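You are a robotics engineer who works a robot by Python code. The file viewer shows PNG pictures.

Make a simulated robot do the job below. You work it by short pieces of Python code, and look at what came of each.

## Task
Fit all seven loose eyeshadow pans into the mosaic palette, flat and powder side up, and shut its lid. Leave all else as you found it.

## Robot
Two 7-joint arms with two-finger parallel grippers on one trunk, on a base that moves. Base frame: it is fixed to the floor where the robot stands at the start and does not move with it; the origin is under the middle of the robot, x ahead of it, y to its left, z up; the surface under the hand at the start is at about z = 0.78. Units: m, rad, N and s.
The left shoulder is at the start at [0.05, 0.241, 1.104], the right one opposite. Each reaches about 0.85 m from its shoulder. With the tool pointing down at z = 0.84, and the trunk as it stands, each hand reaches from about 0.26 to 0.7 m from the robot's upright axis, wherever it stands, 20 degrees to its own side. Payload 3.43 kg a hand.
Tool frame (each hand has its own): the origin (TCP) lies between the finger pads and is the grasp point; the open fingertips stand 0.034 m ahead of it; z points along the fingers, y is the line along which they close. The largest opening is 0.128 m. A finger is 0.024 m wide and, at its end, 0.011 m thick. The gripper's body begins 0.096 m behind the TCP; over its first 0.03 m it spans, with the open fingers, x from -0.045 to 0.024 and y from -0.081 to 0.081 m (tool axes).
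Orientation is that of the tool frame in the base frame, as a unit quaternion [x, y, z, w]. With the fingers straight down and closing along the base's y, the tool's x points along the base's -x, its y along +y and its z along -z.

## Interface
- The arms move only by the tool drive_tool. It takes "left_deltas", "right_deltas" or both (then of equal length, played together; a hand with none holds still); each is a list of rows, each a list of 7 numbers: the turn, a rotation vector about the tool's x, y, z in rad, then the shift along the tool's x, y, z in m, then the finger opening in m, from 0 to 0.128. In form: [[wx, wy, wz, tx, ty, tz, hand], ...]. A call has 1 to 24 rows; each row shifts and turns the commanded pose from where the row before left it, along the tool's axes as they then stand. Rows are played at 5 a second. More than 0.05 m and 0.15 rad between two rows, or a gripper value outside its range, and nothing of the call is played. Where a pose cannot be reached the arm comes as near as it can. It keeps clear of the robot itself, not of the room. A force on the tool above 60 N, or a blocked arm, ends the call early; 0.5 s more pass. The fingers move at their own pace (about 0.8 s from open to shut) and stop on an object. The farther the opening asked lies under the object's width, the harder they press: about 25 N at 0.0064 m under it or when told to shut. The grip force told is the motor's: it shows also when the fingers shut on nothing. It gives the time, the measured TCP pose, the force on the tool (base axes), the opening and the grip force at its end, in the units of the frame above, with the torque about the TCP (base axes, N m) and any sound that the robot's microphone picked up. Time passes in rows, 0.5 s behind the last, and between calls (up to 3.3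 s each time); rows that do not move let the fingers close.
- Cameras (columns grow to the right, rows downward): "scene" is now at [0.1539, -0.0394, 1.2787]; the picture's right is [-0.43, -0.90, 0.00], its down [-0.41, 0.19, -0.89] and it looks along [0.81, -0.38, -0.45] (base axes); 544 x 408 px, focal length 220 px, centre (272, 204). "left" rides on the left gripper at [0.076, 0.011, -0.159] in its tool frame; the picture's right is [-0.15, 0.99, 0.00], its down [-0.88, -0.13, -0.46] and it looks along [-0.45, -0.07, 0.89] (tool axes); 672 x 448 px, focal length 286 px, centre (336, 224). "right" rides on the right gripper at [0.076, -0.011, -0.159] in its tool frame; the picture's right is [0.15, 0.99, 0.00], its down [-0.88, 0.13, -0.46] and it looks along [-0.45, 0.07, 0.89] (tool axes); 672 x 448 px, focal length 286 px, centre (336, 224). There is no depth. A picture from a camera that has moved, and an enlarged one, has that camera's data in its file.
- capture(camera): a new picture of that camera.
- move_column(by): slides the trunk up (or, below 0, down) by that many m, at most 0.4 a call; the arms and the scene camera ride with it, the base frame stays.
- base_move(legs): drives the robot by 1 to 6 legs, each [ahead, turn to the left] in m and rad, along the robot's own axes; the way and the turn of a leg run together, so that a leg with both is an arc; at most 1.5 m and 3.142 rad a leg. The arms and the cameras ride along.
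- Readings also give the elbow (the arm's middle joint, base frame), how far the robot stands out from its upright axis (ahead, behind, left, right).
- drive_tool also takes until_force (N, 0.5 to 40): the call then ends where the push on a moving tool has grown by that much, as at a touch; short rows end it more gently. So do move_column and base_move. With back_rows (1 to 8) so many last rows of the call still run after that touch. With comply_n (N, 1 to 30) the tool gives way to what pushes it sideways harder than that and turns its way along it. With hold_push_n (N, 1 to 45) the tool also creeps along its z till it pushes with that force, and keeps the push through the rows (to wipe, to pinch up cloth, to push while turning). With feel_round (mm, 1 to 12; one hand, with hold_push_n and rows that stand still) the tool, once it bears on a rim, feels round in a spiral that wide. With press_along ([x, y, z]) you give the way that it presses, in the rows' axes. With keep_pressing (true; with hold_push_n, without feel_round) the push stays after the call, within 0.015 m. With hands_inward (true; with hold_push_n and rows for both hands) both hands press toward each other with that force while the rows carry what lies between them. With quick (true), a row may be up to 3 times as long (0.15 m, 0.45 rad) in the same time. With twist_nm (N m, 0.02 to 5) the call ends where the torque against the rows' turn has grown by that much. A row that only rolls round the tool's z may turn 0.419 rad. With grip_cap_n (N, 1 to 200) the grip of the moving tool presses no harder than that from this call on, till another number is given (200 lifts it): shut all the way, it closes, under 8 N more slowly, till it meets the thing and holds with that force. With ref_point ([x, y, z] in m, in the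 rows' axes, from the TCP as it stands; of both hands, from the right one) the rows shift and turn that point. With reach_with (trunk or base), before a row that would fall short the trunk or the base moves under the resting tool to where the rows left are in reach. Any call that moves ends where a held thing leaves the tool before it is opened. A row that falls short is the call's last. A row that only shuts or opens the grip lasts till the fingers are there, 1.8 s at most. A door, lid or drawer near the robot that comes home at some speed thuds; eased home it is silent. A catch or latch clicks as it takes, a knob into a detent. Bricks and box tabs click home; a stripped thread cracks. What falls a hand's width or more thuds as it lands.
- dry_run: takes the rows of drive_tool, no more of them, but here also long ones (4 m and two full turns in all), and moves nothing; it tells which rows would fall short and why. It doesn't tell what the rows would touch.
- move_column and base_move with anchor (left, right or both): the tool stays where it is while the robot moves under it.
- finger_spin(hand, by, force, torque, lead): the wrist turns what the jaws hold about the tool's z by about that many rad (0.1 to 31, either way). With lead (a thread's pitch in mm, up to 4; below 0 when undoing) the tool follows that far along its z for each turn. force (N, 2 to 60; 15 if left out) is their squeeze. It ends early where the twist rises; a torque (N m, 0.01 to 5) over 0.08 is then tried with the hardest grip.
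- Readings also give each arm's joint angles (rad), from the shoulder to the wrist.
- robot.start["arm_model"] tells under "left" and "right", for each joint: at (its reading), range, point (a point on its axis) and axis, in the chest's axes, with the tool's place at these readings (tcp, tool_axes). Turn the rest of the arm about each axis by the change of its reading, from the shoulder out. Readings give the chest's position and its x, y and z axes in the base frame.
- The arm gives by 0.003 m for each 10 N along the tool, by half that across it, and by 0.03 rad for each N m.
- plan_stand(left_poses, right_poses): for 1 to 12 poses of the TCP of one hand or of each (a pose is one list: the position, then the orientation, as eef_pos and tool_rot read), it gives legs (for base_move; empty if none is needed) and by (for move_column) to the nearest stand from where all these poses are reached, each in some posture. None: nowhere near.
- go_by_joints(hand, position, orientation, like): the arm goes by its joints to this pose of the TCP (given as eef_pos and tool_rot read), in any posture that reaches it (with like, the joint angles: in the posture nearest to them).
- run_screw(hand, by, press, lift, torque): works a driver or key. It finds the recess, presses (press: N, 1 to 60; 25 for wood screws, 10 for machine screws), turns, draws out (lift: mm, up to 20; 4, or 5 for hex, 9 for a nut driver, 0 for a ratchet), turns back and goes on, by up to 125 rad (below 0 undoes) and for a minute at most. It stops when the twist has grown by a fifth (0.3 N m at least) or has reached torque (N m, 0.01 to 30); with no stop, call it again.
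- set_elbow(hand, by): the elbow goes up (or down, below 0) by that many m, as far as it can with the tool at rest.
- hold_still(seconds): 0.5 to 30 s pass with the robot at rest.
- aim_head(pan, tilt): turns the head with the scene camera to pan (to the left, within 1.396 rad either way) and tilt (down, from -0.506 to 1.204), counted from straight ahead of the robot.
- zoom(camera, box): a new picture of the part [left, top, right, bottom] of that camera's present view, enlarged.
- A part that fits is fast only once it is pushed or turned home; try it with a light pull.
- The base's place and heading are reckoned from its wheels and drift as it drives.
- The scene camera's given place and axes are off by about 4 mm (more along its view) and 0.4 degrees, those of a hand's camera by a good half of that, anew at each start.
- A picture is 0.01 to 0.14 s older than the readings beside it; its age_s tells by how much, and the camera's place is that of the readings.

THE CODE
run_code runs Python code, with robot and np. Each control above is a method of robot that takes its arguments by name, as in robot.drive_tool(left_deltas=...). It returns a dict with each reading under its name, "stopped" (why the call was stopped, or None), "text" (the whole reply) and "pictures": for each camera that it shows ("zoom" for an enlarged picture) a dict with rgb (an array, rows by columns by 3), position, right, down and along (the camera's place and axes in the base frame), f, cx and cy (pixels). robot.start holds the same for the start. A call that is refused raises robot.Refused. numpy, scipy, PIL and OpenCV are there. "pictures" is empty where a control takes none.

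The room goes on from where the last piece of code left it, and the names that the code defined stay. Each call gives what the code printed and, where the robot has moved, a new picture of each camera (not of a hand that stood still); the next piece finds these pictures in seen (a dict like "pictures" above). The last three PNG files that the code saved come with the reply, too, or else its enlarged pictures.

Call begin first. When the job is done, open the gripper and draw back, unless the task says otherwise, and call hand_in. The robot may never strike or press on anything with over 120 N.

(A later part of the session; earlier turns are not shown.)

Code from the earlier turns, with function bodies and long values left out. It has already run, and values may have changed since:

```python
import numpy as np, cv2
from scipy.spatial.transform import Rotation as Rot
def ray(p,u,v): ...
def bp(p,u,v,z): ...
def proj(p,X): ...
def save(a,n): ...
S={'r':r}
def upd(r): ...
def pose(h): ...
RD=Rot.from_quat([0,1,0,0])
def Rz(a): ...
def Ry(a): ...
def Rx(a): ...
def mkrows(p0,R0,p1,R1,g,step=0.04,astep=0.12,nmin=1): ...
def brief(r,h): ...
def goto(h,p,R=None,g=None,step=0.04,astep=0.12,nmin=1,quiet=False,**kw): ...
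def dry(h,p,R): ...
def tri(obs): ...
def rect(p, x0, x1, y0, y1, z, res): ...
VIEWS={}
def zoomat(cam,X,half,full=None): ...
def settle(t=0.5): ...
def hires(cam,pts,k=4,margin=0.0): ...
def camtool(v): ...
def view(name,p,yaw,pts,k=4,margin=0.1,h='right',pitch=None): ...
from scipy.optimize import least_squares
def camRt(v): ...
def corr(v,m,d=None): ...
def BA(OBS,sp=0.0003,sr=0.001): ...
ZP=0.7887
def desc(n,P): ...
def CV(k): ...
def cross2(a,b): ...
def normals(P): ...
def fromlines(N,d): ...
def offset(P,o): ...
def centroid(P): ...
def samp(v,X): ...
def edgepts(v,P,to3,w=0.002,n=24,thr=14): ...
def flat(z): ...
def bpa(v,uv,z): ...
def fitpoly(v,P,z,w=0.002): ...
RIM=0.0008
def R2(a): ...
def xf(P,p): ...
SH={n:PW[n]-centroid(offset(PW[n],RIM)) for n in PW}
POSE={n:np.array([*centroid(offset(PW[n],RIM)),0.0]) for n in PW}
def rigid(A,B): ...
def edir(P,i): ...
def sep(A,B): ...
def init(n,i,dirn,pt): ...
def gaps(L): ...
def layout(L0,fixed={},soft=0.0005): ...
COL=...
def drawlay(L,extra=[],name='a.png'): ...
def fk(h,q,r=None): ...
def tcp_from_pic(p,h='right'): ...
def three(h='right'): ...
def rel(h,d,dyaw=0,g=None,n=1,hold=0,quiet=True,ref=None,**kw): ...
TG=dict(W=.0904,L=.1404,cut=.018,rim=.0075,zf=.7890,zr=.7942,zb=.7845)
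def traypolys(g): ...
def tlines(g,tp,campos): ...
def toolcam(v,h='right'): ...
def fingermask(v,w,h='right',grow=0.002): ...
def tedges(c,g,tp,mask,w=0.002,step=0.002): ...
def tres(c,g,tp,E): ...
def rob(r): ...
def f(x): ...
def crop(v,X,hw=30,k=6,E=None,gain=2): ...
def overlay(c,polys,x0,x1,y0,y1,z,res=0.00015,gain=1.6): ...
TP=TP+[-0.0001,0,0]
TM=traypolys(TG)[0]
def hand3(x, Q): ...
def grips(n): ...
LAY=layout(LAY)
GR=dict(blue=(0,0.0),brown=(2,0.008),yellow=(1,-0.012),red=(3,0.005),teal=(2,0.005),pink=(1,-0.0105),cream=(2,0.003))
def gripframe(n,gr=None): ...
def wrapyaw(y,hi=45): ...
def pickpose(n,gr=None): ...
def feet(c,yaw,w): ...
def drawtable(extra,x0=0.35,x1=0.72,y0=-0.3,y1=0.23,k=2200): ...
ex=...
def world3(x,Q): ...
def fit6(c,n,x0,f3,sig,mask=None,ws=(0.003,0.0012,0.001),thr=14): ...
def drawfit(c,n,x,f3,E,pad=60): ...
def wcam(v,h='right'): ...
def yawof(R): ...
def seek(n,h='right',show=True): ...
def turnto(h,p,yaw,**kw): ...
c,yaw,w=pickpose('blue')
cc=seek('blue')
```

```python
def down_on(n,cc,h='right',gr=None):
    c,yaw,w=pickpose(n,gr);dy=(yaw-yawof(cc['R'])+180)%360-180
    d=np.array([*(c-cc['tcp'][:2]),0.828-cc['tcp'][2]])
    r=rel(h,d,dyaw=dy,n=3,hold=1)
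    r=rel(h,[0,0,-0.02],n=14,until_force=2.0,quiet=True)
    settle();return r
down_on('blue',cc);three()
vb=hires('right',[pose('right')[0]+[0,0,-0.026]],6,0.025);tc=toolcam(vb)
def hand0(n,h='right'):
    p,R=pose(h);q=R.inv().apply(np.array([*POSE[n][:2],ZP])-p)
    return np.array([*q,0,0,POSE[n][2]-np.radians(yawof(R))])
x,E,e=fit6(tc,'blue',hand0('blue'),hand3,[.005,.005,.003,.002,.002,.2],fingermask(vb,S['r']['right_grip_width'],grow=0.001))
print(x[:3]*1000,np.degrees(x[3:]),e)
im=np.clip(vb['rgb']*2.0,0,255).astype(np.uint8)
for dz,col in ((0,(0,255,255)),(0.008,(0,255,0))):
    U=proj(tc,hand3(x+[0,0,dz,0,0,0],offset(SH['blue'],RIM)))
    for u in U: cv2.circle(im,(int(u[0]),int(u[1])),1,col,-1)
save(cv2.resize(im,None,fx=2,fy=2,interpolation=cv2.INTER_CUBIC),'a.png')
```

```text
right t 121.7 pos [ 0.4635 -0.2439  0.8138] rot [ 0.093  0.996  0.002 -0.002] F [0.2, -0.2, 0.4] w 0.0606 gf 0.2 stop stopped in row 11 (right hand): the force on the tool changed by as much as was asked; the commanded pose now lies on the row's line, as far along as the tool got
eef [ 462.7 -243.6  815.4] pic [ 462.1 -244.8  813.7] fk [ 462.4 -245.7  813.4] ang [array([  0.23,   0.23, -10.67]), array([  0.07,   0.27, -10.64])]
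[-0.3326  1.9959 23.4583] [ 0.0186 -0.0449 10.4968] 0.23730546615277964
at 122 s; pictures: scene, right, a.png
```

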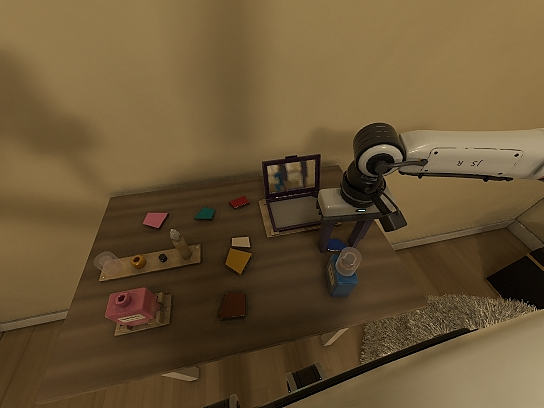

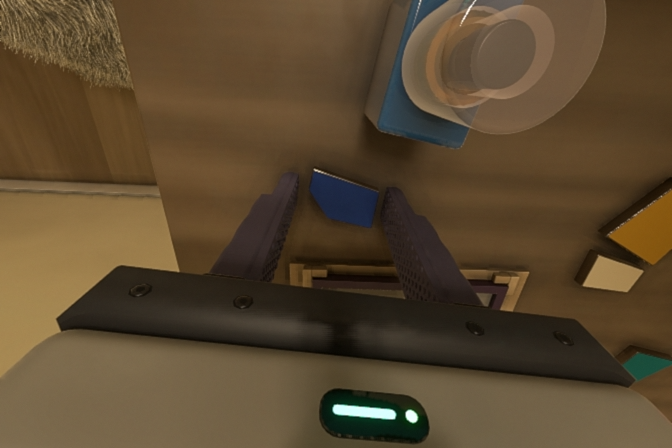

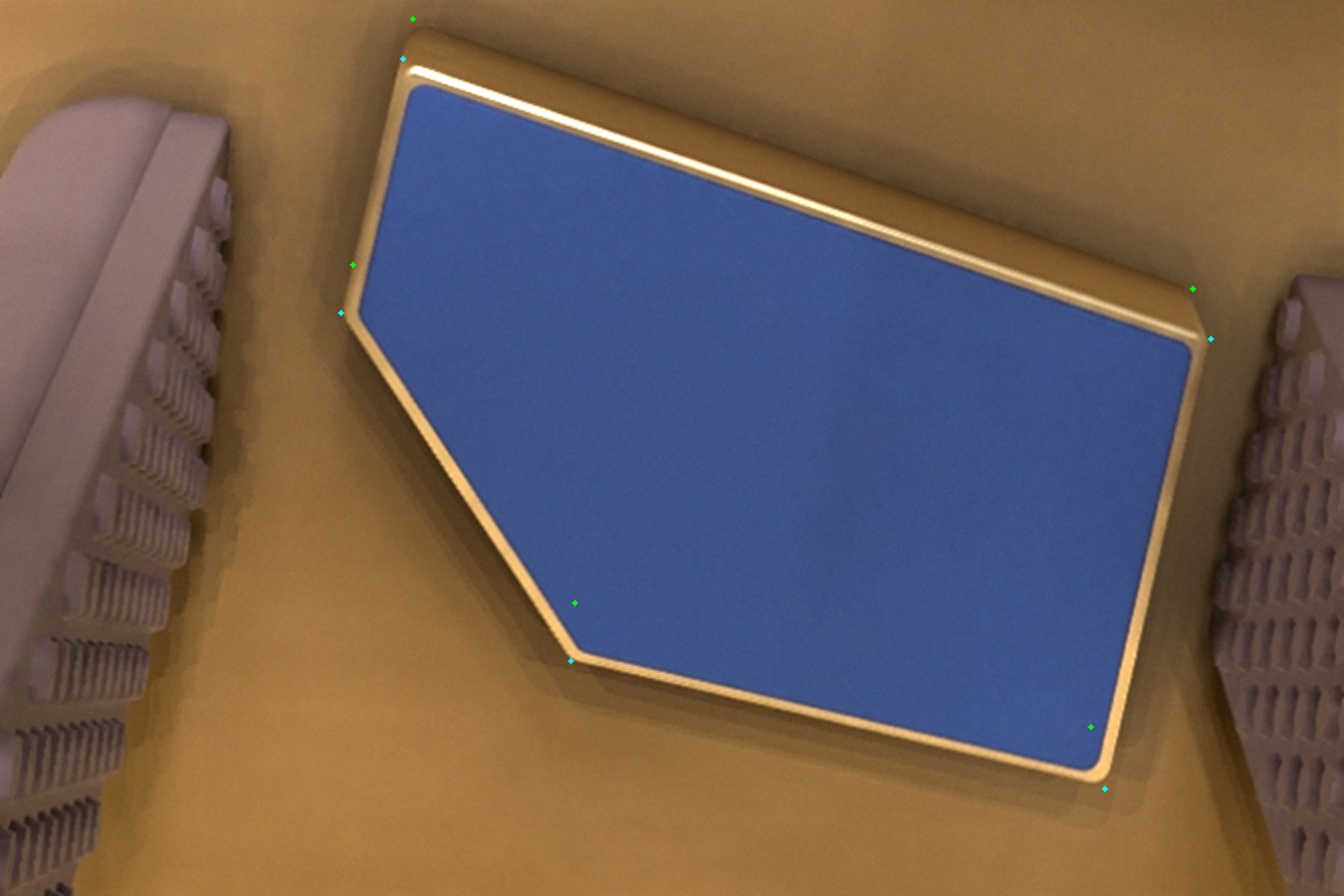

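```python
RIM=0.0007;ZP=0.789
for n in SH: SH[n]=offset(SH[n],0.00012)
def refshape(n,v,x,zt=0.0252,h='right'):
    tc=toolcam(v,h)
    # express the camera in a z-up frame (tool frame turned by RD)
    c=dict(tc);c.update({k:RD.apply(tc[k]) for k in('position','right','down','along')})
    P0=RD.apply(hand3(x,SH[n]));P0=bpa(c,proj(c,P0),-zt)[:,:2]
    P=fitpoly(c,P0,-zt,0.0012);p=rigid(SH[n],P);new=(P-p[:2])@R2(p[2])
    print('shape change mm',((new-SH[n])*1000).round(2).tolist());SH[n]=new;desc(n,new)
refshape('blue',vb,x)
HAND={}
def inhand(n,h='right',x0=None,show=True,sig=[.005,.005,.003,.03,.03,.2]):
    if x0 is None: x0=HAND[n]
    p,R=pose(h);v=hires(h,[p+R.apply(x0[:3])],6,0.022);tc=toolcam(v,h)
    x,E,e=fit6(tc,n,x0,hand3,sig,fingermask(v,S['r'][h+'_grip_width'],h,0.0003))
    print(n,'in hand',(x[:3]*1000).round(2),np.degrees(x[3:]).round(2),'pts',np.bincount(E[:,0].astype(int)),'res',round(e,2),'w',S['r'][h+'_grip_width'],S['r'][h+'_grasp_force'])
    HAND[n]=x
    if show: save(drawfit(tc,n,x,hand3,E,100),'a.png')
    return x
tight=[.005,.005,.003,.003,.003,.2]
x=inhand('blue',x0=x+[0,0,0.0015,0,0,0],sig=tight)
rel('right',[0,0,0.004],hold=2);x=inhand('blue',x0=x+[0,0,0.004,0,0,0],sig=tight)
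rel('right',[0,0,0],g=0.0,hold=6,grip_cap_n=12,quiet=False);inhand('blue')
rel('right',[0,0,0.004],n=2,hold=2,quiet=False);inhand('blue')
settle(8);inhand('blue')
```

```text
shape change mm [[-0.06, 0.08], [0.11, 0.01], [0.09, 0.03], [-0.04, -0.05], [-0.11, -0.08]]
blue area -1255 <0: 101.0> 27.8 <1: 83.7> 31.9 <2: 135.0> 24.5 <3: 135.0> 14.1 <4: 85.2> 46.4
blue in hand [-1.07  2.16 25.26] [ 0.01 -0.03 10.66] pts [30 30 30 30 30] res 0.05 w 0.0606 0.1
blue in hand [ 0.02  2.26 29.24] [ 0.02 -0.03 10.68] pts [30 30 30 30 30] res 0.06 w 0.0606 0.0
right t 125.8 pos [ 0.463  -0.2452  0.8181] rot [ 0.093  0.996  0.    -0.003] F [0.1, 0.6, -0.6] w 0.0476 gf 11.6 stop None
blue in hand [-0.19  0.88 29.51] [ 0.05 -0.25 10.33] pts [ 9 30 30  9 30] res 0.07 w 0.0476 11.6
right t 126.8 pos [ 0.4642 -0.2441  0.8208] rot [ 0.093  0.996  0.    -0.003] F [0.4, 0.0, -0.3] w 0.0476 gf 11.9 stop None
blue in hand [-0.27  0.87 29.76] [-0.05 -0.49 10.39] pts [ 9 30 30  9 30] res 0.07 w 0.0476 11.9
blue in hand [-0.21  0.87 29.6 ] [-0.   -0.44 10.35] pts [ 8 30 30  8 30] res 0.08 w 0.0476 11.9
at 135 s; pictures: scene, right, a.png
```

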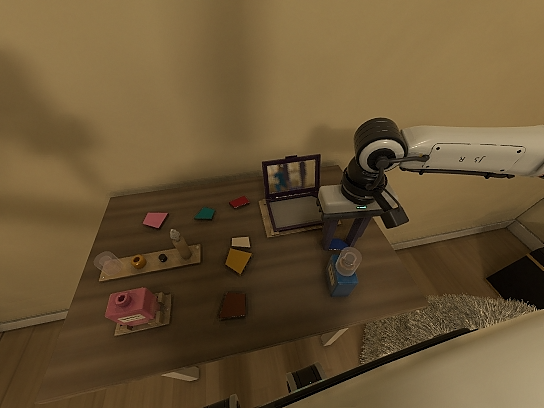

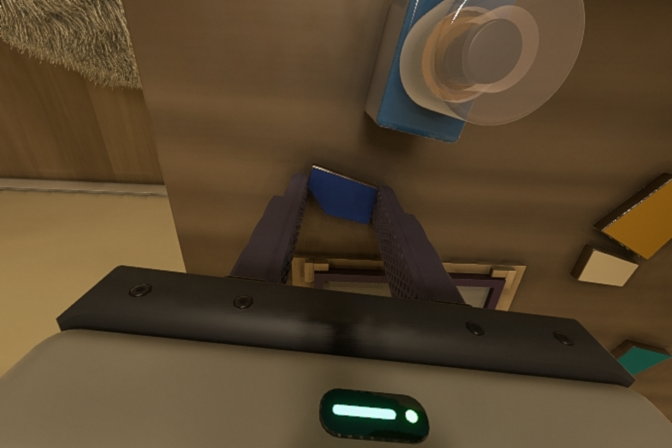

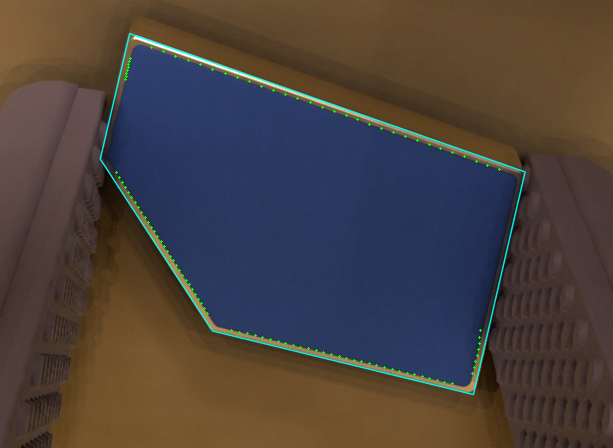

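```python
rel('right',[0,0,0.003],hold=1)
for d in ([0,-0.06,0],[0.03,0,0],[-0.03,0.04,0]):
    r=rel('right',d,n=3,quiet=False)
    if r['stopped']: break
settle();inhand('blue')
```

```text
right t 136.4 pos [ 0.4644 -0.3037  0.8243] rot [ 0.094  0.996 -0.001 -0.003] F [0.1, 0.2, 0.1] w 0.0476 gf 12.2 stop None
right t 137.5 pos [ 0.4948 -0.3038  0.8252] rot [ 0.093  0.996 -0.002  0.   ] F [-0.1, -0.9, 0.5] w 0.0476 gf 12.2 stop None
right t 138.5 pos [ 0.4609 -0.2625  0.8266] rot [ 0.095  0.996 -0.002 -0.001] F [-0.7, 0.3, -0.2] w 0.0476 gf 11.9 stop None
blue in hand [-0.27  0.87 29.8 ] [ 0.07 -0.77 10.37] pts [10 30 30  8 30] res 0.11 w 0.0476 11.8
at 139 s; pictures: scene, right, a.png
```

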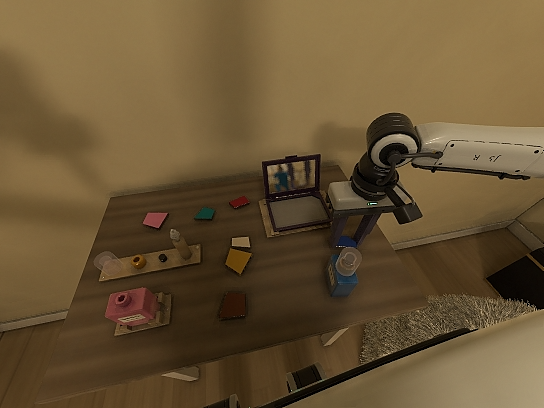

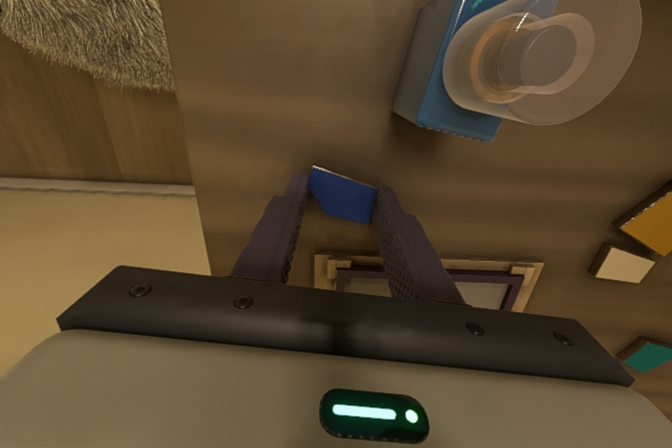

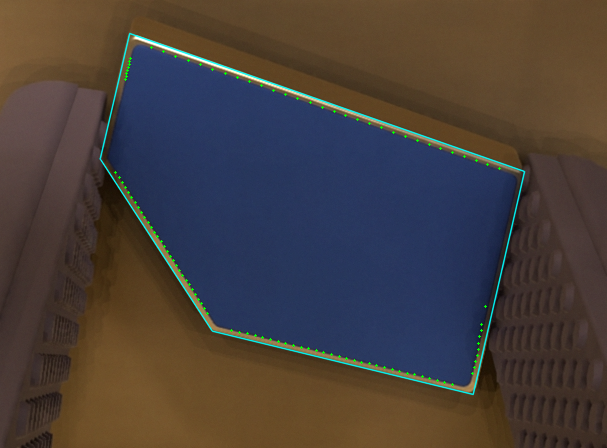

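```python
IN={}   # pans lying in the tray: pose in the tray frame
def compose(a,b): return np.array([*xf(np.array([b[:2]]),a)[0],a[2]+b[2]])
def inv2(a): return np.array([*(-R2(-a[2])@a[:2]),-a[2]])
def wrap(a): return (a+np.pi)%(2*np.pi)-np.pi
def polymask(m,c,P3s):
    cv2.fillConvexPoly(m,cv2.convexHull(np.round(proj(c,np.vstack(P3s))).astype(np.int32)),1)
def perturb(c,d):
    o=dict(c);R=Rot.from_rotvec(d[:3])
    o.update(position=c['position']+d[3:],right=R.apply(c['right']),down=R.apply(c['down']),along=R.apply(c['along']))
    o['tcp']=o['position']+R.apply(c['tcp']-c['position']);o['R']=R*c['R'];return o
def loc_tray(v,held=None,h='right',verbose=True):
    c0=wcam(v,h);m=fingermask(v,S['r'][h+'_grip_width'],h,0.001)
    if held:
        O=offset(SH[held],RIM+0.001);polymask(m,toolcam(v,h),[hand3(HAND[held],O),hand3(HAND[held]+[0,0,.009,0,0,0],O)])
    d=np.zeros(6)
    for w in (0.0025,0.001):
        c=perturb(c0,d);mm=m.copy()
        for n in IN:
            O=xf(offset(SH[n],RIM+0.001),compose(TP,IN[n]));polymask(mm,c,[flat(TG['zf'])(O),flat(ZT)(O)])
        E=tedges(c,TG,TP,mm,w,0.0015);E=E[E[:,0]!=4]
        f=lambda d:np.concatenate([rob(tres(perturb(c0,d),TG,TP,E)/0.0001)*0.25,d[:3]/0.001,d[3:]/0.0007])
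        d=least_squares(f,d,x_scale=0.001).x
    c=perturb(c0,d);r=tres(c,TG,TP,E)*1000;c['E']=E
    if verbose: print('  loc',(d*1000).round(1),[(int(i),int((E[:,0]==i).sum()),round(float(np.median(r[E[:,0]==i])),2)) for i in np.unique(E[:,0])])
    return c
ZT=0.7981
def heldpose(n,c):
    P3=c['tcp']+c['R'].apply(hand3(HAND[n],SH[n]));p=compose(inv2(TP),rigid(SH[n],P3[:,:2]))
    return p,P3[:,2].mean()-0.009
TW=lambda:flat(0.794)(xf(traypolys(TG)[1],TP))
def measure(n,goal,k=4,verbose=True):
    v=hires('right',TW(),k,0.003);c=loc_tray(v,n,verbose=verbose)
    p,zb=heldpose(n,c);e=goal-p;e[2]=wrap(e[2])
    print('  %s err to goal mm'%n,(e[:2]*1000).round(2),'deg',np.degrees(e[2]).round(2),'bottom above floor',round((zb-TG['zf'])*1000,2),'tcp',(c['tcp']*1000).round(1))
    S['c']=c;S['held']=p;return c,p,zb,e
def correct(n,c,p,e,dz=0,**kw):
    pw=compose(TP,p);gw=compose(TP,p+e)
    t=gw[:2]+R2(e[2])@(c['tcp'][:2]-pw[:2])
    return rel('right',[*(t-c['tcp'][:2]),dz],dyaw=np.degrees(e[2]),**kw)
def tcp_for(n,goal):
    x=HAND[n];hp=np.array([-x[0],x[1],x[5]]);t=compose(compose(TP,goal),inv2(hp));return t[:2],np.degrees(wrap(t[2]))
def showtray(c,held=None,name='a.png',res=0.00013,z=None):
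    I,O=[xf(P,TP) for P in traypolys(TG)];pol=[(I,TG['zr'],(0,255,255)),(O,TG['zr'],(0,255,255))]
    for n in IN: pol.append((xf(offset(SH[n],RIM),compose(TP,IN[n])),ZT,(255,255,255)))
    if held: pol.append((xf(offset(SH[held],RIM),compose(TP,S['held'])),TG['zr'],(255,0,255)))
    save(overlay(c,pol,0.520,0.652,-0.285,-0.105,z or 0.794,res),name)
def snug(n,walls,gap):
    """pose in the tray with the given gap to the listed walls, angle as in the layout"""
    O=offset(SH[n],RIM);TN=normals(TM);p=LAY[n].copy()
    i=[np.argmax(normals(xf(O,p))@TN[w]) for w in walls]
    p[2]+=np.average([wrap(edir(TM,w)-edir(xf(O,p),j)) for w,j in zip(walls,i)],weights=[np.linalg.norm(O[j]-O[(j+1)%len(O)])**2 for j in i])
    g=np.array([((TM[w]-xf(O,p))@TN[w]).min() for w in walls])
    p[:2]+=np.linalg.lstsq(TN[walls],g-gap,rcond=None)[0];return p
LAY=layout(LAY)
gb=snug('blue',[1,3],0.0002);print(gb,LAY['blue'],{k:round(float(v)*1000,2) for k,v in gaps({'blue':gb}).items()})
g1=gb+[-0.002,0.002,0]
t,yaw=tcp_for('blue',g1);print(t,yaw)
rel('right',[0,0,0.845-pose('right')[0][2]],n=3)
goto('right',[*t,0.842],Rz(yaw)*RD,step=0.012);settle()
inhand('blue',show=False)
c,p,zb,e=measure('blue',g1);showtray(c,'blue')
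```

```text
[ 0.0734 -0.1136  0.2934] [ 0.0728 -0.1129  0.2933] {('blue', 'w1'): 0.2, ('blue', 'w2'): 0.11, ('blue', 'w3'): 0.2}
[ 0.6094 -0.2396] 1.8225875425866385
right t 143.0 pos [ 0.609  -0.2396  0.8404] rot [-0.017  1.     0.003  0.003] F [-0.1, 0.6, -0.4] w 0.0476 gf 12.0 stop None
blue in hand [-1.85  0.7  34.17] [ 0.16 -3.98 10.45] pts [30 30 30  9 30] res 0.29 w 0.0476 12.3
  loc [-0.1 -0.2 -1.   0.7 -0.2 -0. ] [(0, 55, 0.19), (1, 9, -0.04), (3, 42, -0.02), (5, 46, -0.21), (7, 35, 0.04), (8, 72, 0.02)]
  blue err to goal mm [-1.51 -0.42] deg -0.3 bottom above floor 8.19 tcp [ 609.1 -239.4  840.4]
at 143 s; pictures: scene, right, a.png
```

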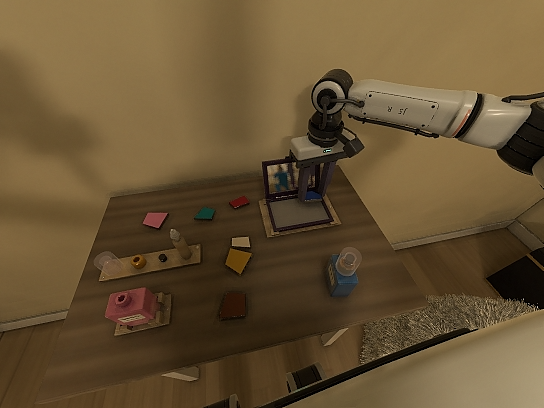

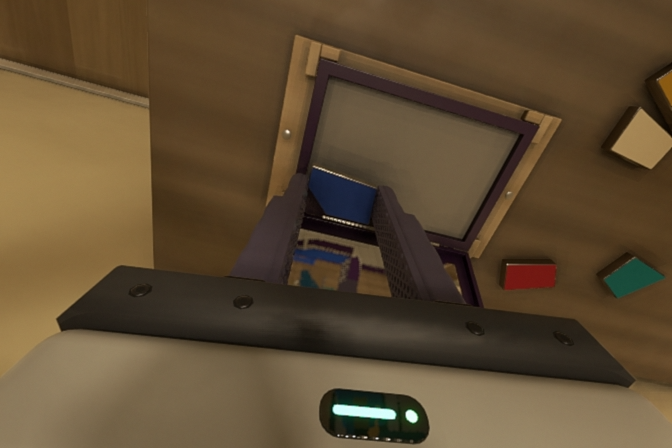

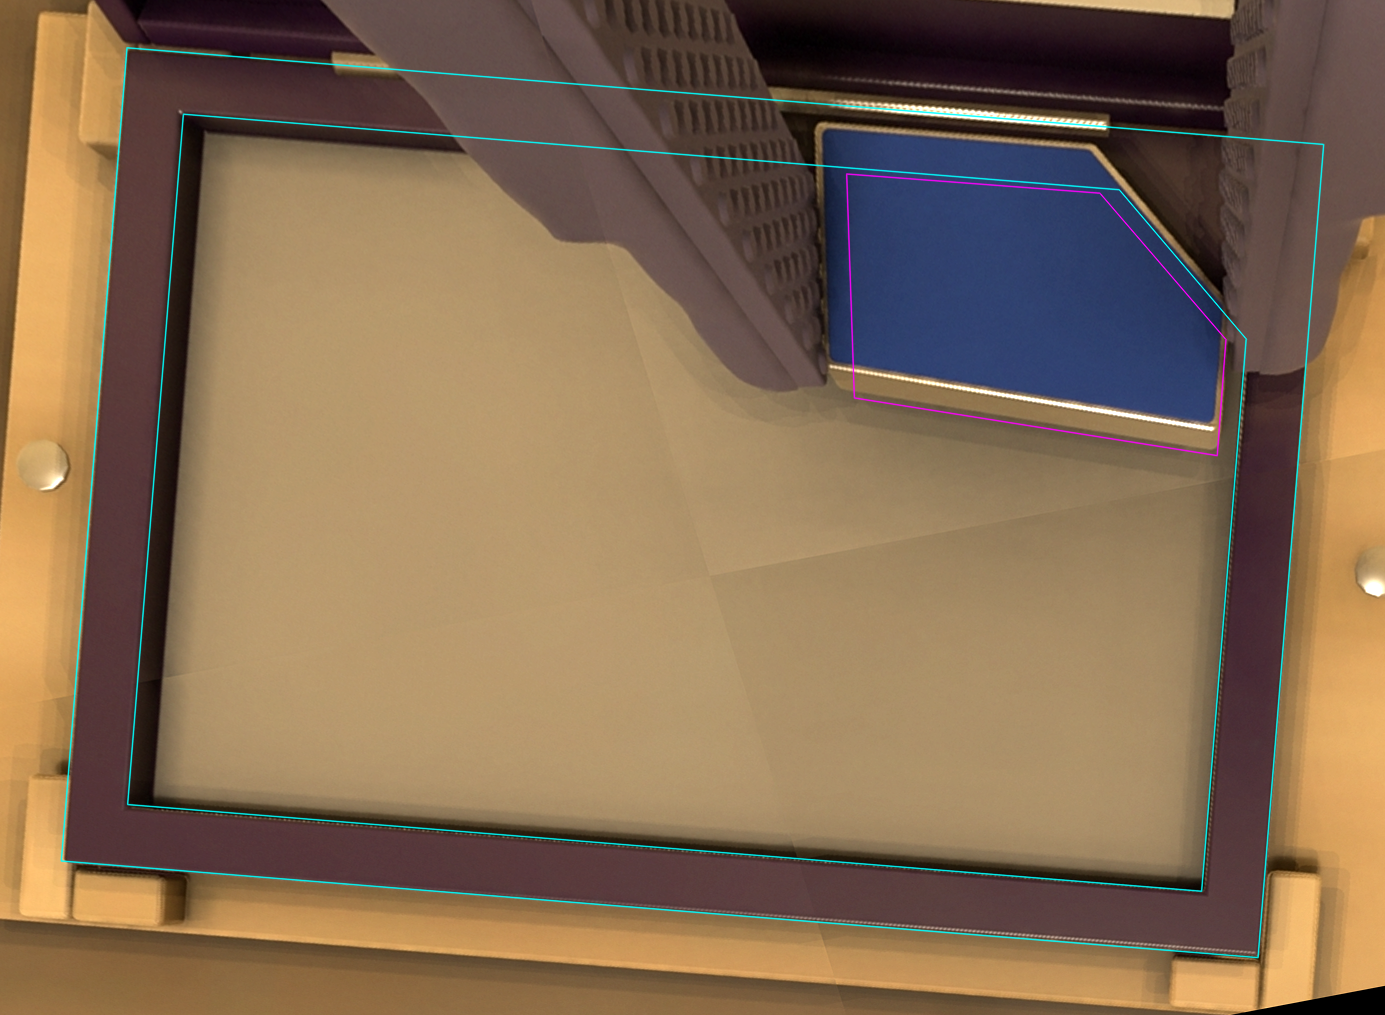

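```python
xg=np.array([-.00027,.00087,.0297,0,-0.008,np.radians(10.37)])
v=hires('right',[pose('right')[0]+[0,0,-0.029]],6,0.022);tc=toolcam(v);VIEWS['bh']=v
x,E,e=fit6(tc,'blue',xg,hand3,[.005,.005,.003,.03,.03,.2],fingermask(v,0.0476,grow=0.0003));print(x,e)
save(cv2.resize(drawfit(tc,'blue',xg,hand3,E,40),None,fx=2,fy=2,interpolation=cv2.INTER_CUBIC),'a.png')
```

```text
[-0.0015  0.0007  0.0333  0.0025 -0.0564  0.1818] 0.25619888541806274
at 143 s; pictures: a.png
```

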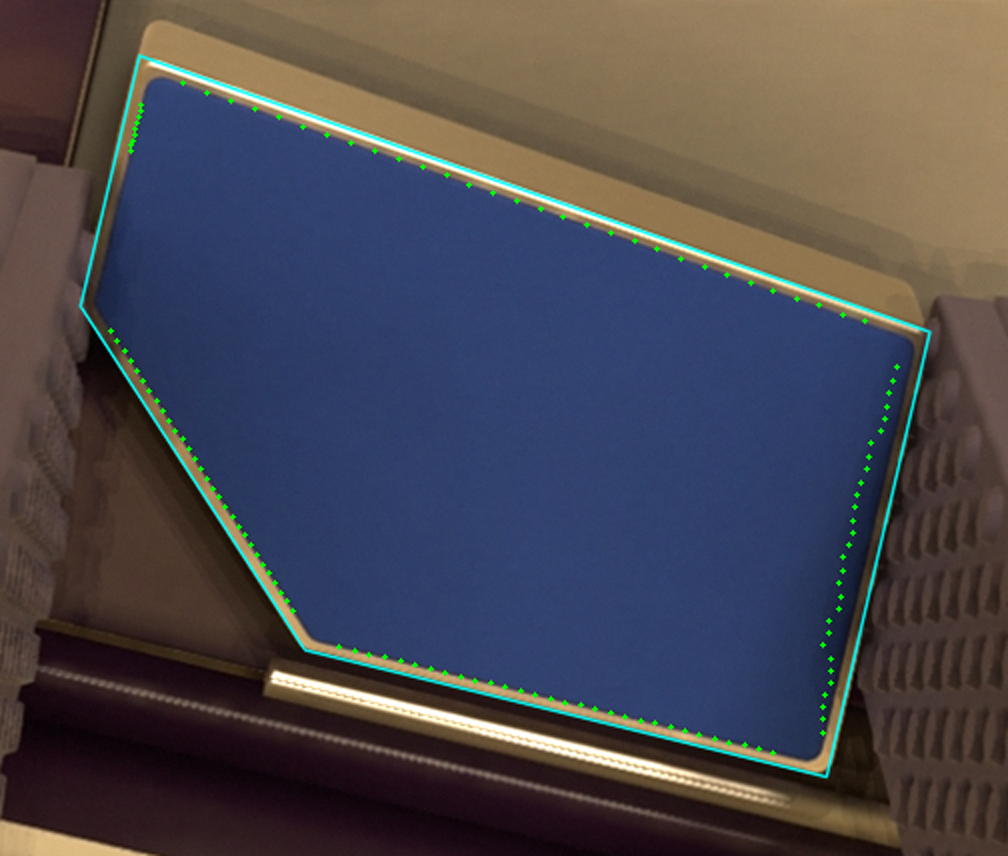

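```python
def edgepts(v,P,to3,w=0.002,n=24,thr=14):
    N=normals(P);s=np.arange(-w-0.0003,w,0.00005);out=[]
    cc=np.median(samp(v,to3((centroid(P)+0.5*(P-centroid(P)))))[0],0)
    for i in range(len(P)):
        a,b=P[i],P[(i+1)%len(P)];L=np.linalg.norm(b-a);m=min(0.35,(w+0.001)/L);t_=(b-a)/L
        for t in np.linspace(m,1-m,n):
            Q=a+t*(b-a)+s[:,None]*N[i]
            c,uv=samp(v,to3(np.stack([Q-t_*0.00025,Q,Q+t_*0.00025])));c=c.mean(0);uv=uv[1]
            if np.isnan(c).any(): continue
            if np.any(np.abs((uv[:,1]+3)%448-5)<5) and v['rgb'].shape[0]>448: continue
            c0=c[:6].mean(0)
            if np.linalg.norm(c0/c0.sum()-cc/cc.sum())>0.05 or not .45<c0.sum()/cc.sum()<1.5: continue
            g=np.linalg.norm(c[5:]-c[:-5],axis=1);k=np.argmax(g>thr*0.8)
            if k<2: continue
            k0=k;c0=c[max(k0-2,0):k0+1].mean(0)
            d=np.linalg.norm(c-c0,axis=1);d[:k0]=0
            h=max(thr*.6,min(0.5*d[k0+5:k0+13].max(),35));k=np.argmax(d>h)
            if k<1: continue
            fr=(h-d[k-1])/(d[k]-d[k-1]);out.append((i,*(uv[k-1]+fr*(uv[k]-uv[k-1]))))
    return np.array(out)
x,E,e=fit6(tc,'blue',xg,hand3,[.005,.005,.003,.03,.03,.2],fingermask(v,0.0476,grow=0.0003));print(x[:3]*1000,np.degrees(x[3:]),e)
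save(cv2.resize(drawfit(tc,'blue',x,hand3,E,40),None,fx=2,fy=2,interpolation=cv2.INTER_CUBIC),'a.png')
HAND['blue']=x
c,p,zb,e=measure('blue',g1)
for it in range(2):
    correct('blue',c,p,e,hold=2)
    c,p,zb,e=measure('blue',g1)
```

```text
Traceback (most recent call last):
  File "code39", line 6, in fit6
    E=edgepts(c,P,lambda Q:f3(x,Q),w,n=30,thr=thr)
  File "code45", line 9, in edgepts
    c,uv=samp(v,to3(np.stack([Q-t_*0.00025,Q,Q+t_*0.00025])));c=c.mean(0);uv=uv[1]
                ~~~^^^^^^^^^^^^^^^^^^^^^^^^^^^^^^^^^^^^^^^^^
  File "code39", line 6, in <lambda>
    E=edgepts(c,P,lambda Q:f3(x,Q),w,n=30,thr=thr)
                           ~~^^^^^
  File "code36", line 11, in hand3
    return np.array(x[:3])+Rot.from_rotvec([x[3],x[4],0]).apply(RD.inv().apply(flat(0)(Q@R2(x[5]).T)))
                                                                ~~~~~~~~~~~~~~^^^^^^^^^^^^^^^^^^^^^^^
ValueError: Expected input of shape (3,) or (P, 3), got (3, 126, 3).
at 143 s; pictures: none, as the robot has not moved
```

```python
RDM=RD.as_matrix()
def hand3(x,Q): return np.array(x[:3])+flat(0)(Q@R2(x[5]).T)@RDM@Rot.from_rotvec([x[3],x[4],0]).as_matrix().T
def world3(x,Q): return np.array(x[:3])+flat(0)(Q@R2(x[5]).T)@Rot.from_rotvec([x[3],x[4],0]).as_matrix().T
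x,E,e=fit6(tc,'blue',xg,hand3,[.005,.005,.003,.03,.03,.2],fingermask(v,0.0476,grow=0.0003));print(x[:3]*1000,np.degrees(x[3:]),e)
save(cv2.resize(drawfit(tc,'blue',x,hand3,E,40),None,fx=2,fy=2,interpolation=cv2.INTER_CUBIC),'a.png')
HAND['blue']=x
c,p,zb,e=measure('blue',g1)
for it in range(2):
    correct('blue',c,p,e,hold=2)
    c,p,zb,e=measure('blue',g1)
```

```text
[-0.151   0.892  29.3683] [ 0.0324  0.0807 10.327 ] 0.05361024133618724
  loc [-0.1 -0.3 -1.1  0.7 -0.2 -0. ] [(0, 55, 0.19), (1, 9, -0.04), (3, 42, -0.02), (5, 46, -0.21), (7, 35, 0.05), (8, 76, 0.02)]
  blue err to goal mm [ 0.22 -0.37] deg -0.16 bottom above floor 12.97 tcp [ 609.1 -239.4  840.4]
  loc [-0.1 -0.3 -1.1  0.7 -0.2 -0. ] [(0, 55, 0.19), (1, 9, -0.04), (3, 42, -0.04), (5, 46, -0.21), (7, 35, 0.06), (8, 77, 0.02)]
  blue err to goal mm [ 0.23 -0.28] deg -0.14 bottom above floor 12.98 tcp [ 609.1 -239.5  840.5]
  loc [ 0.1 -0.2 -0.9  0.6  0.6 -0.8] [(0, 54, 0.2), (1, 9, -0.03), (3, 41, -0.04), (5, 47, -0.18), (7, 36, 0.07), (8, 81, 0.04)]
  blue err to goal mm [ 0.25 -0.27] deg -0.09 bottom above floor 14.02 tcp [ 609.2 -239.5  841.5]
at 145 s; pictures: scene, a.png
```

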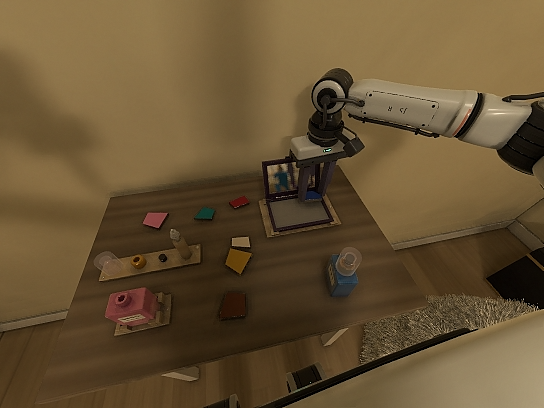

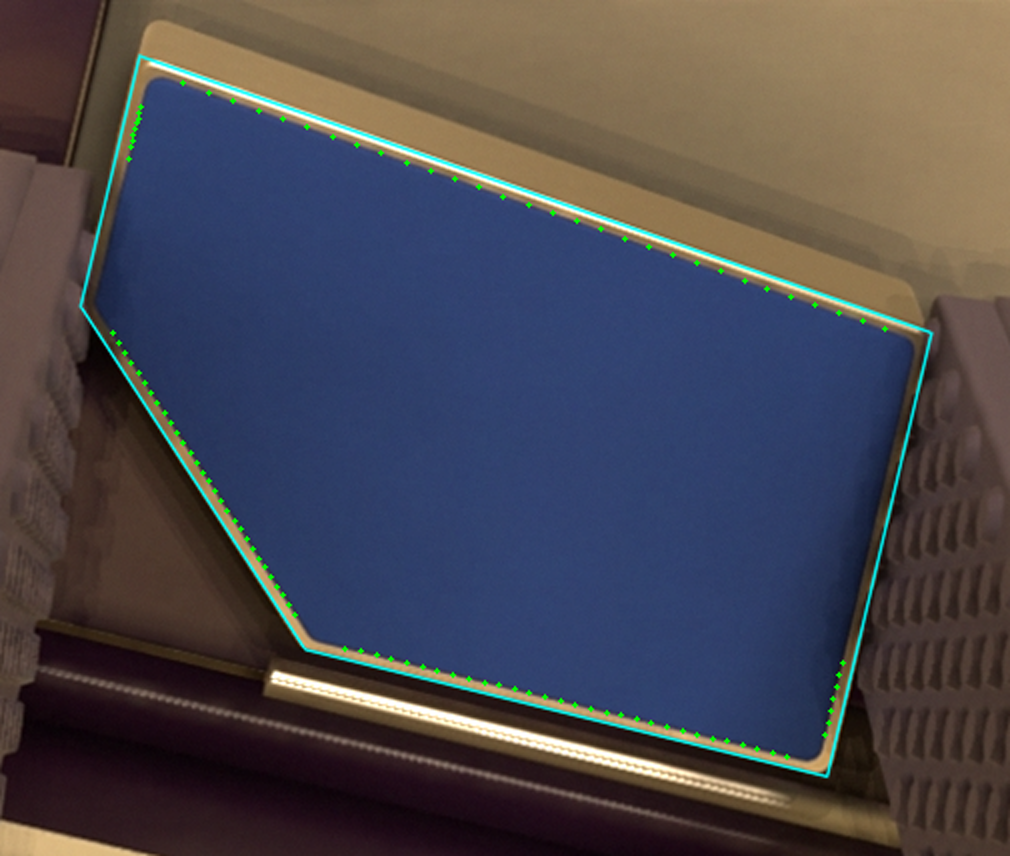

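```python
r=rel('right',[0,0,-0.0122],n=8,hold=1,until_force=2.0,quiet=False)
c,p,zb,e=measure('blue',gb)
correct('blue',c,p,e*[0.8,0.8,1],n=4,hold=2,until_force=2.0,quiet=False)
inhand('blue',show=False)
c,p,zb,e=measure('blue',gb);showtray(c,'blue')
```

```text
right t 146.8 pos [ 0.6091 -0.2403  0.8277] rot [-0.017  1.     0.003  0.002] F [-0.3, -0.6, 0.0] w 0.0476 gf 11.7 stop None
  loc [ 0.2 -0.  -0.6  0.1  0.4  0.2] [(0, 54, 0.18), (1, 9, -0.03), (3, 39, -0.03), (5, 47, -0.23), (7, 34, 0.05), (8, 77, 0.02)]
  blue err to goal mm [ 2.38 -2.22] deg -0.11 bottom above floor 1.37 tcp [ 609.  -239.5  828.8]
Traceback (most recent call last):
  File "code47", line 4, in <module>
    correct('blue',c,p,e*[0.8,0.8,1],n=4,hold=2,until_force=2.0,quiet=False)
    ~~~~~~~^^^^^^^^^^^^^^^^^^^^^^^^^^^^^^^^^^^^^^^^^^^^^^^^^^^^^^^^^^^^^^^^^
TypeError: correct() got multiple values for argument 'n'
at 147 s; pictures: scene, right, 273_zoom.png, 274_zoom.png, 275_zoom.png
```

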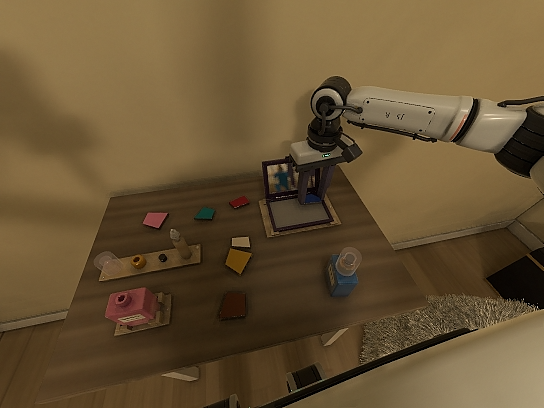

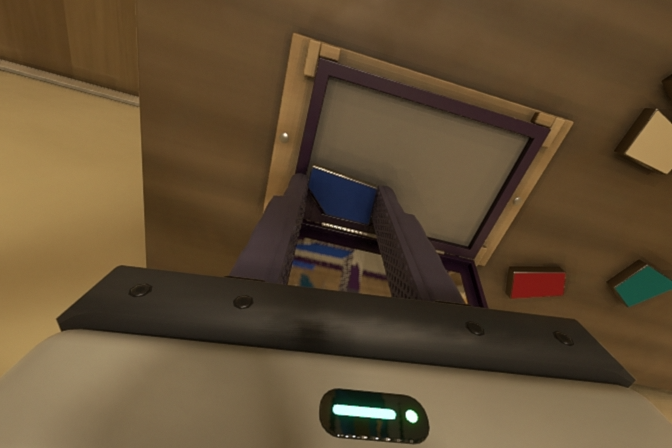

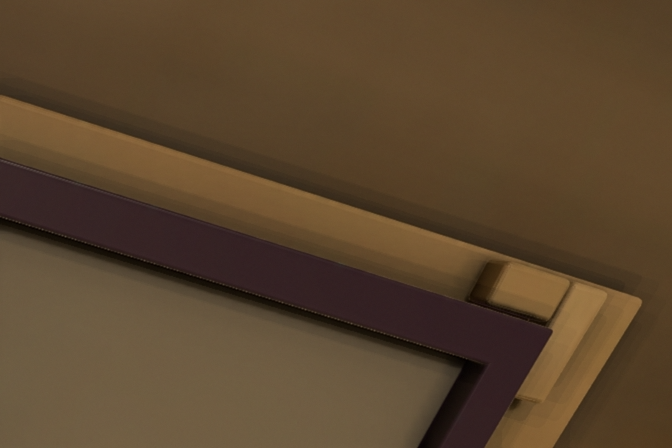

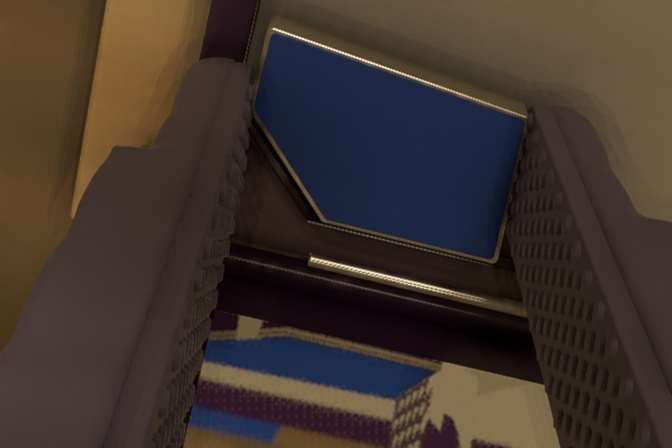

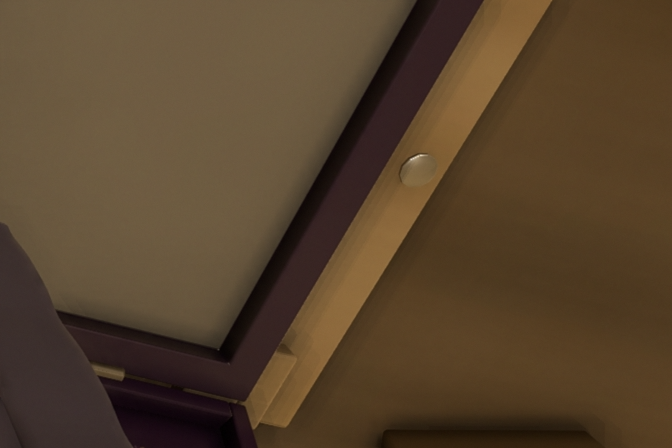

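```python
def correct(c,p,e,dz=0,**kw):
    pw=compose(TP,p);gw=compose(TP,p+e)
    t=gw[:2]+R2(e[2])@(c['tcp'][:2]-pw[:2])
    return rel('right',[*(t-c['tcp'][:2]),dz],dyaw=np.degrees(e[2]),**kw)
correct(c,p,e*[0.9,0.9,1],n=4,hold=2,until_force=2.0,quiet=False)
inhand('blue',show=False)
c,p,zb,e=measure('blue',gb);showtray(c,'blue')
```

```text
right t 148.2 pos [ 0.6103 -0.2431  0.8303] rot [-0.014  1.     0.002 -0.002] F [-0.3, 0.8, 0.9] w 0.0476 gf 11.6 stop None
blue in hand [-0.1   0.9  29.21] [ 0.09  0.14 10.28] pts [ 7 30 30  9 30] res 0.05 w 0.0476 11.6
  loc [ 0.  -0.3 -0.9  1.1  0.6 -0.8] [(0, 55, 0.2), (1, 13, -0.02), (3, 35, -0.02), (5, 46, -0.2), (7, 35, 0.05), (8, 78, 0.03)]
  blue err to goal mm [0.1  0.48] deg 0.3 bottom above floor 1.75 tcp [ 611.2 -242.4  829.1]
at 148 s; pictures: scene, right, a.png
```

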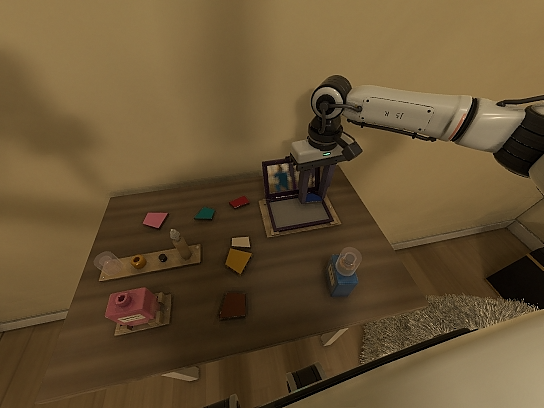

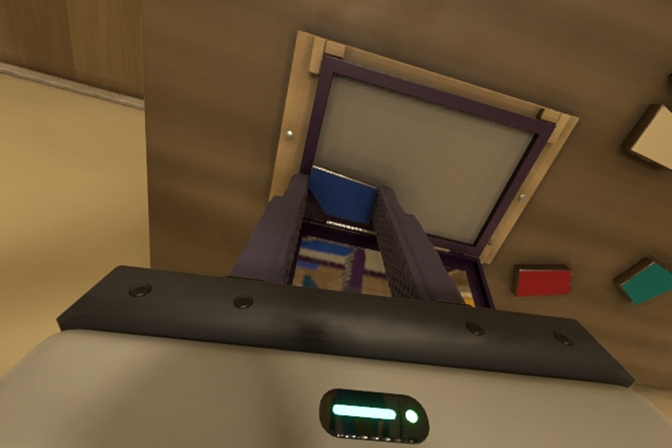

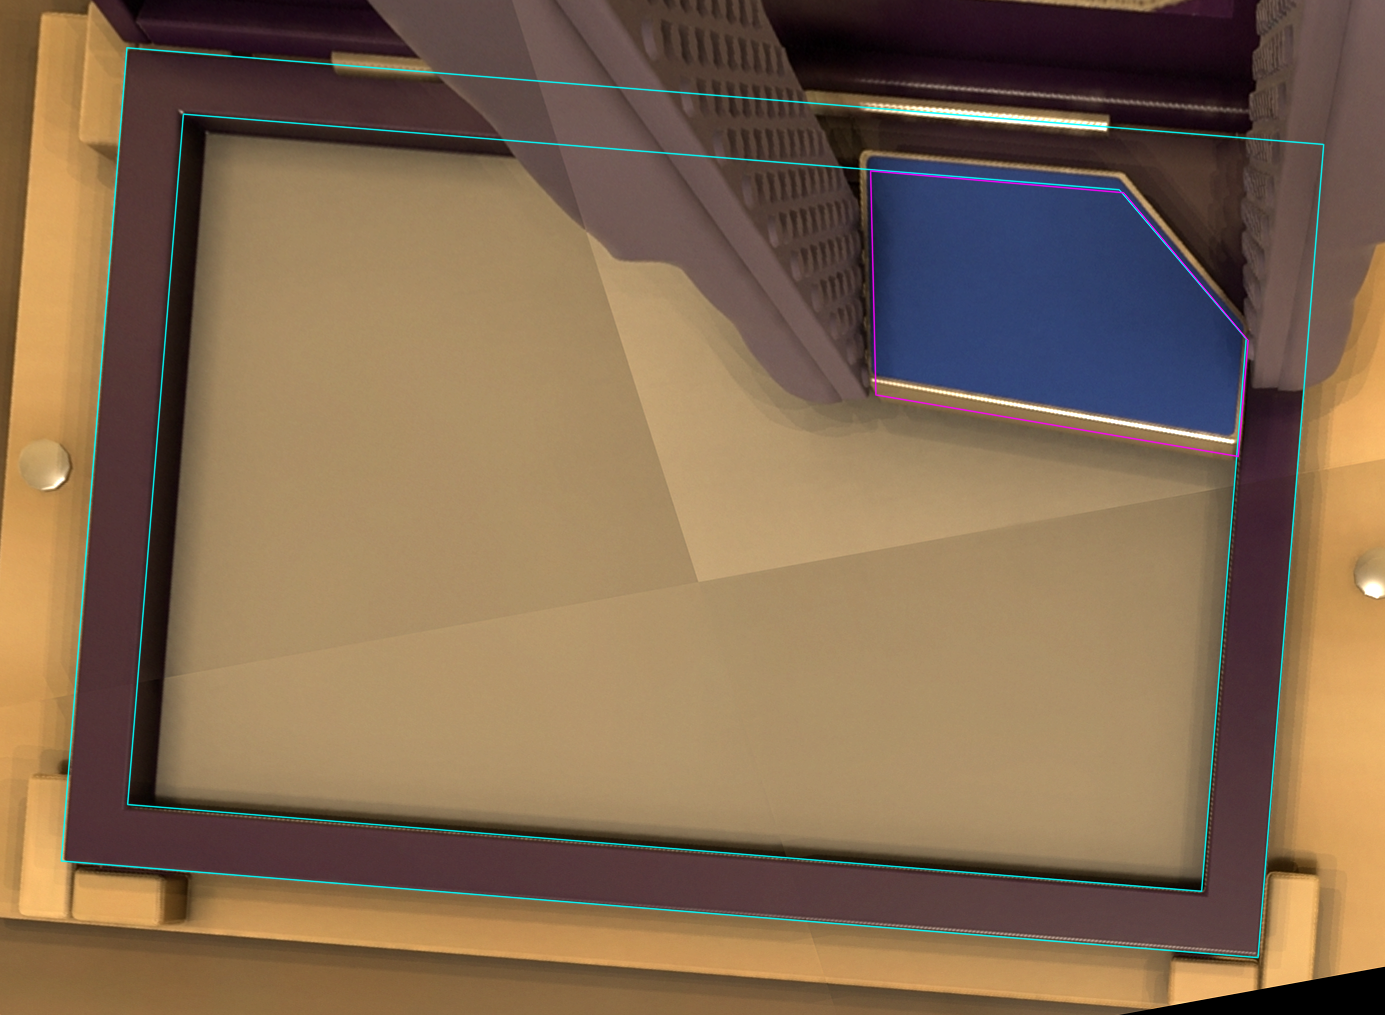

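```python
def release(n,dw=0.005,up=0.03):
    w=S['r']['right_grip_width']
    rel('right',[0,0,0],g=w+dw,hold=4,quiet=False)
    rel('right',[0,0,up],n=5,hold=1,quiet=False)
    IN[n]=S['held'].copy();POSE.pop(n,None)
def survey(show=True,k=4,z=None):
    v=hires('right',TW(),k,0.003);c=loc_tray(v);m=fingermask(v,S['r']['right_grip_width'],grow=0.001)
    for n in IN:
        pw=compose(TP,IN[n])
        x,E,e=fit6(c,n,[pw[0],pw[1],ZT,0,0,pw[2]],world3,[.005,.005,.003,.05,.05,.2],m,ws=(0.002,0.001))
        x2,E,e2=fit6(c,n,[x[0],x[1],ZT,0,0,x[5]],world3,[.005,.005,.00003,.0003,.0003,.2],m,ws=(0.0012,0.001))
        p=compose(inv2(TP),x2[[0,1,5]]);d=p-IN[n]
        print(' ',n,'top z',round(x[2]*1000,1),'tilt',np.degrees(x[3:5]).round(1),'res',round(e,2),round(e2,2),'pts',np.bincount(E[:,0].astype(int)) if len(E) else 0,'moved',(d[:2]*1000).round(2),np.degrees(wrap(d[2])).round(2))
        if e2<1: IN[n]=p
    print({k:round(float(v)*1000,2) for k,v in gaps(IN).items()})
    if show: showtray(c,z=z or ZT)
    S['c']=c;return c
rel('right',[0,0,-0.0008],hold=1)
release('blue')
rel('right',[-0.01,0.02,0.02],g=0.11,n=3,hold=3)
survey();
```

```text
right t 150.5 pos [ 0.6096 -0.2423  0.8298] rot [-0.014  1.     0.002 -0.002] F [0.6, -0.5, 0.2] w 0.0529 gf 0.0 stop None
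right t 152.0 pos [ 0.6102 -0.2436  0.858 ] rot [-0.014  1.     0.002 -0.002] F [-0.3, -0.3, 0.5] w 0.0529 gf 0.0 stop None
  loc [ 0.3 -0.2 -1.7  0.1  0.7 -0.2] [(0, 37, 0.21), (1, 45, -0.05), (3, 35, 0.0), (5, 36, -0.08), (7, 46, 0.04), (8, 82, -0.21)]
  blue top z 797.1 tilt [0.  0.2] res 0.08 0.37 pts [30 30 30 30 30] moved [-1.49  0.18] -0.06
{('blue', 'w1'): 1.63, ('blue', 'w2'): 0.99, ('blue', 'w3'): -0.08}
at 153 s; pictures: scene, right, a.png
```

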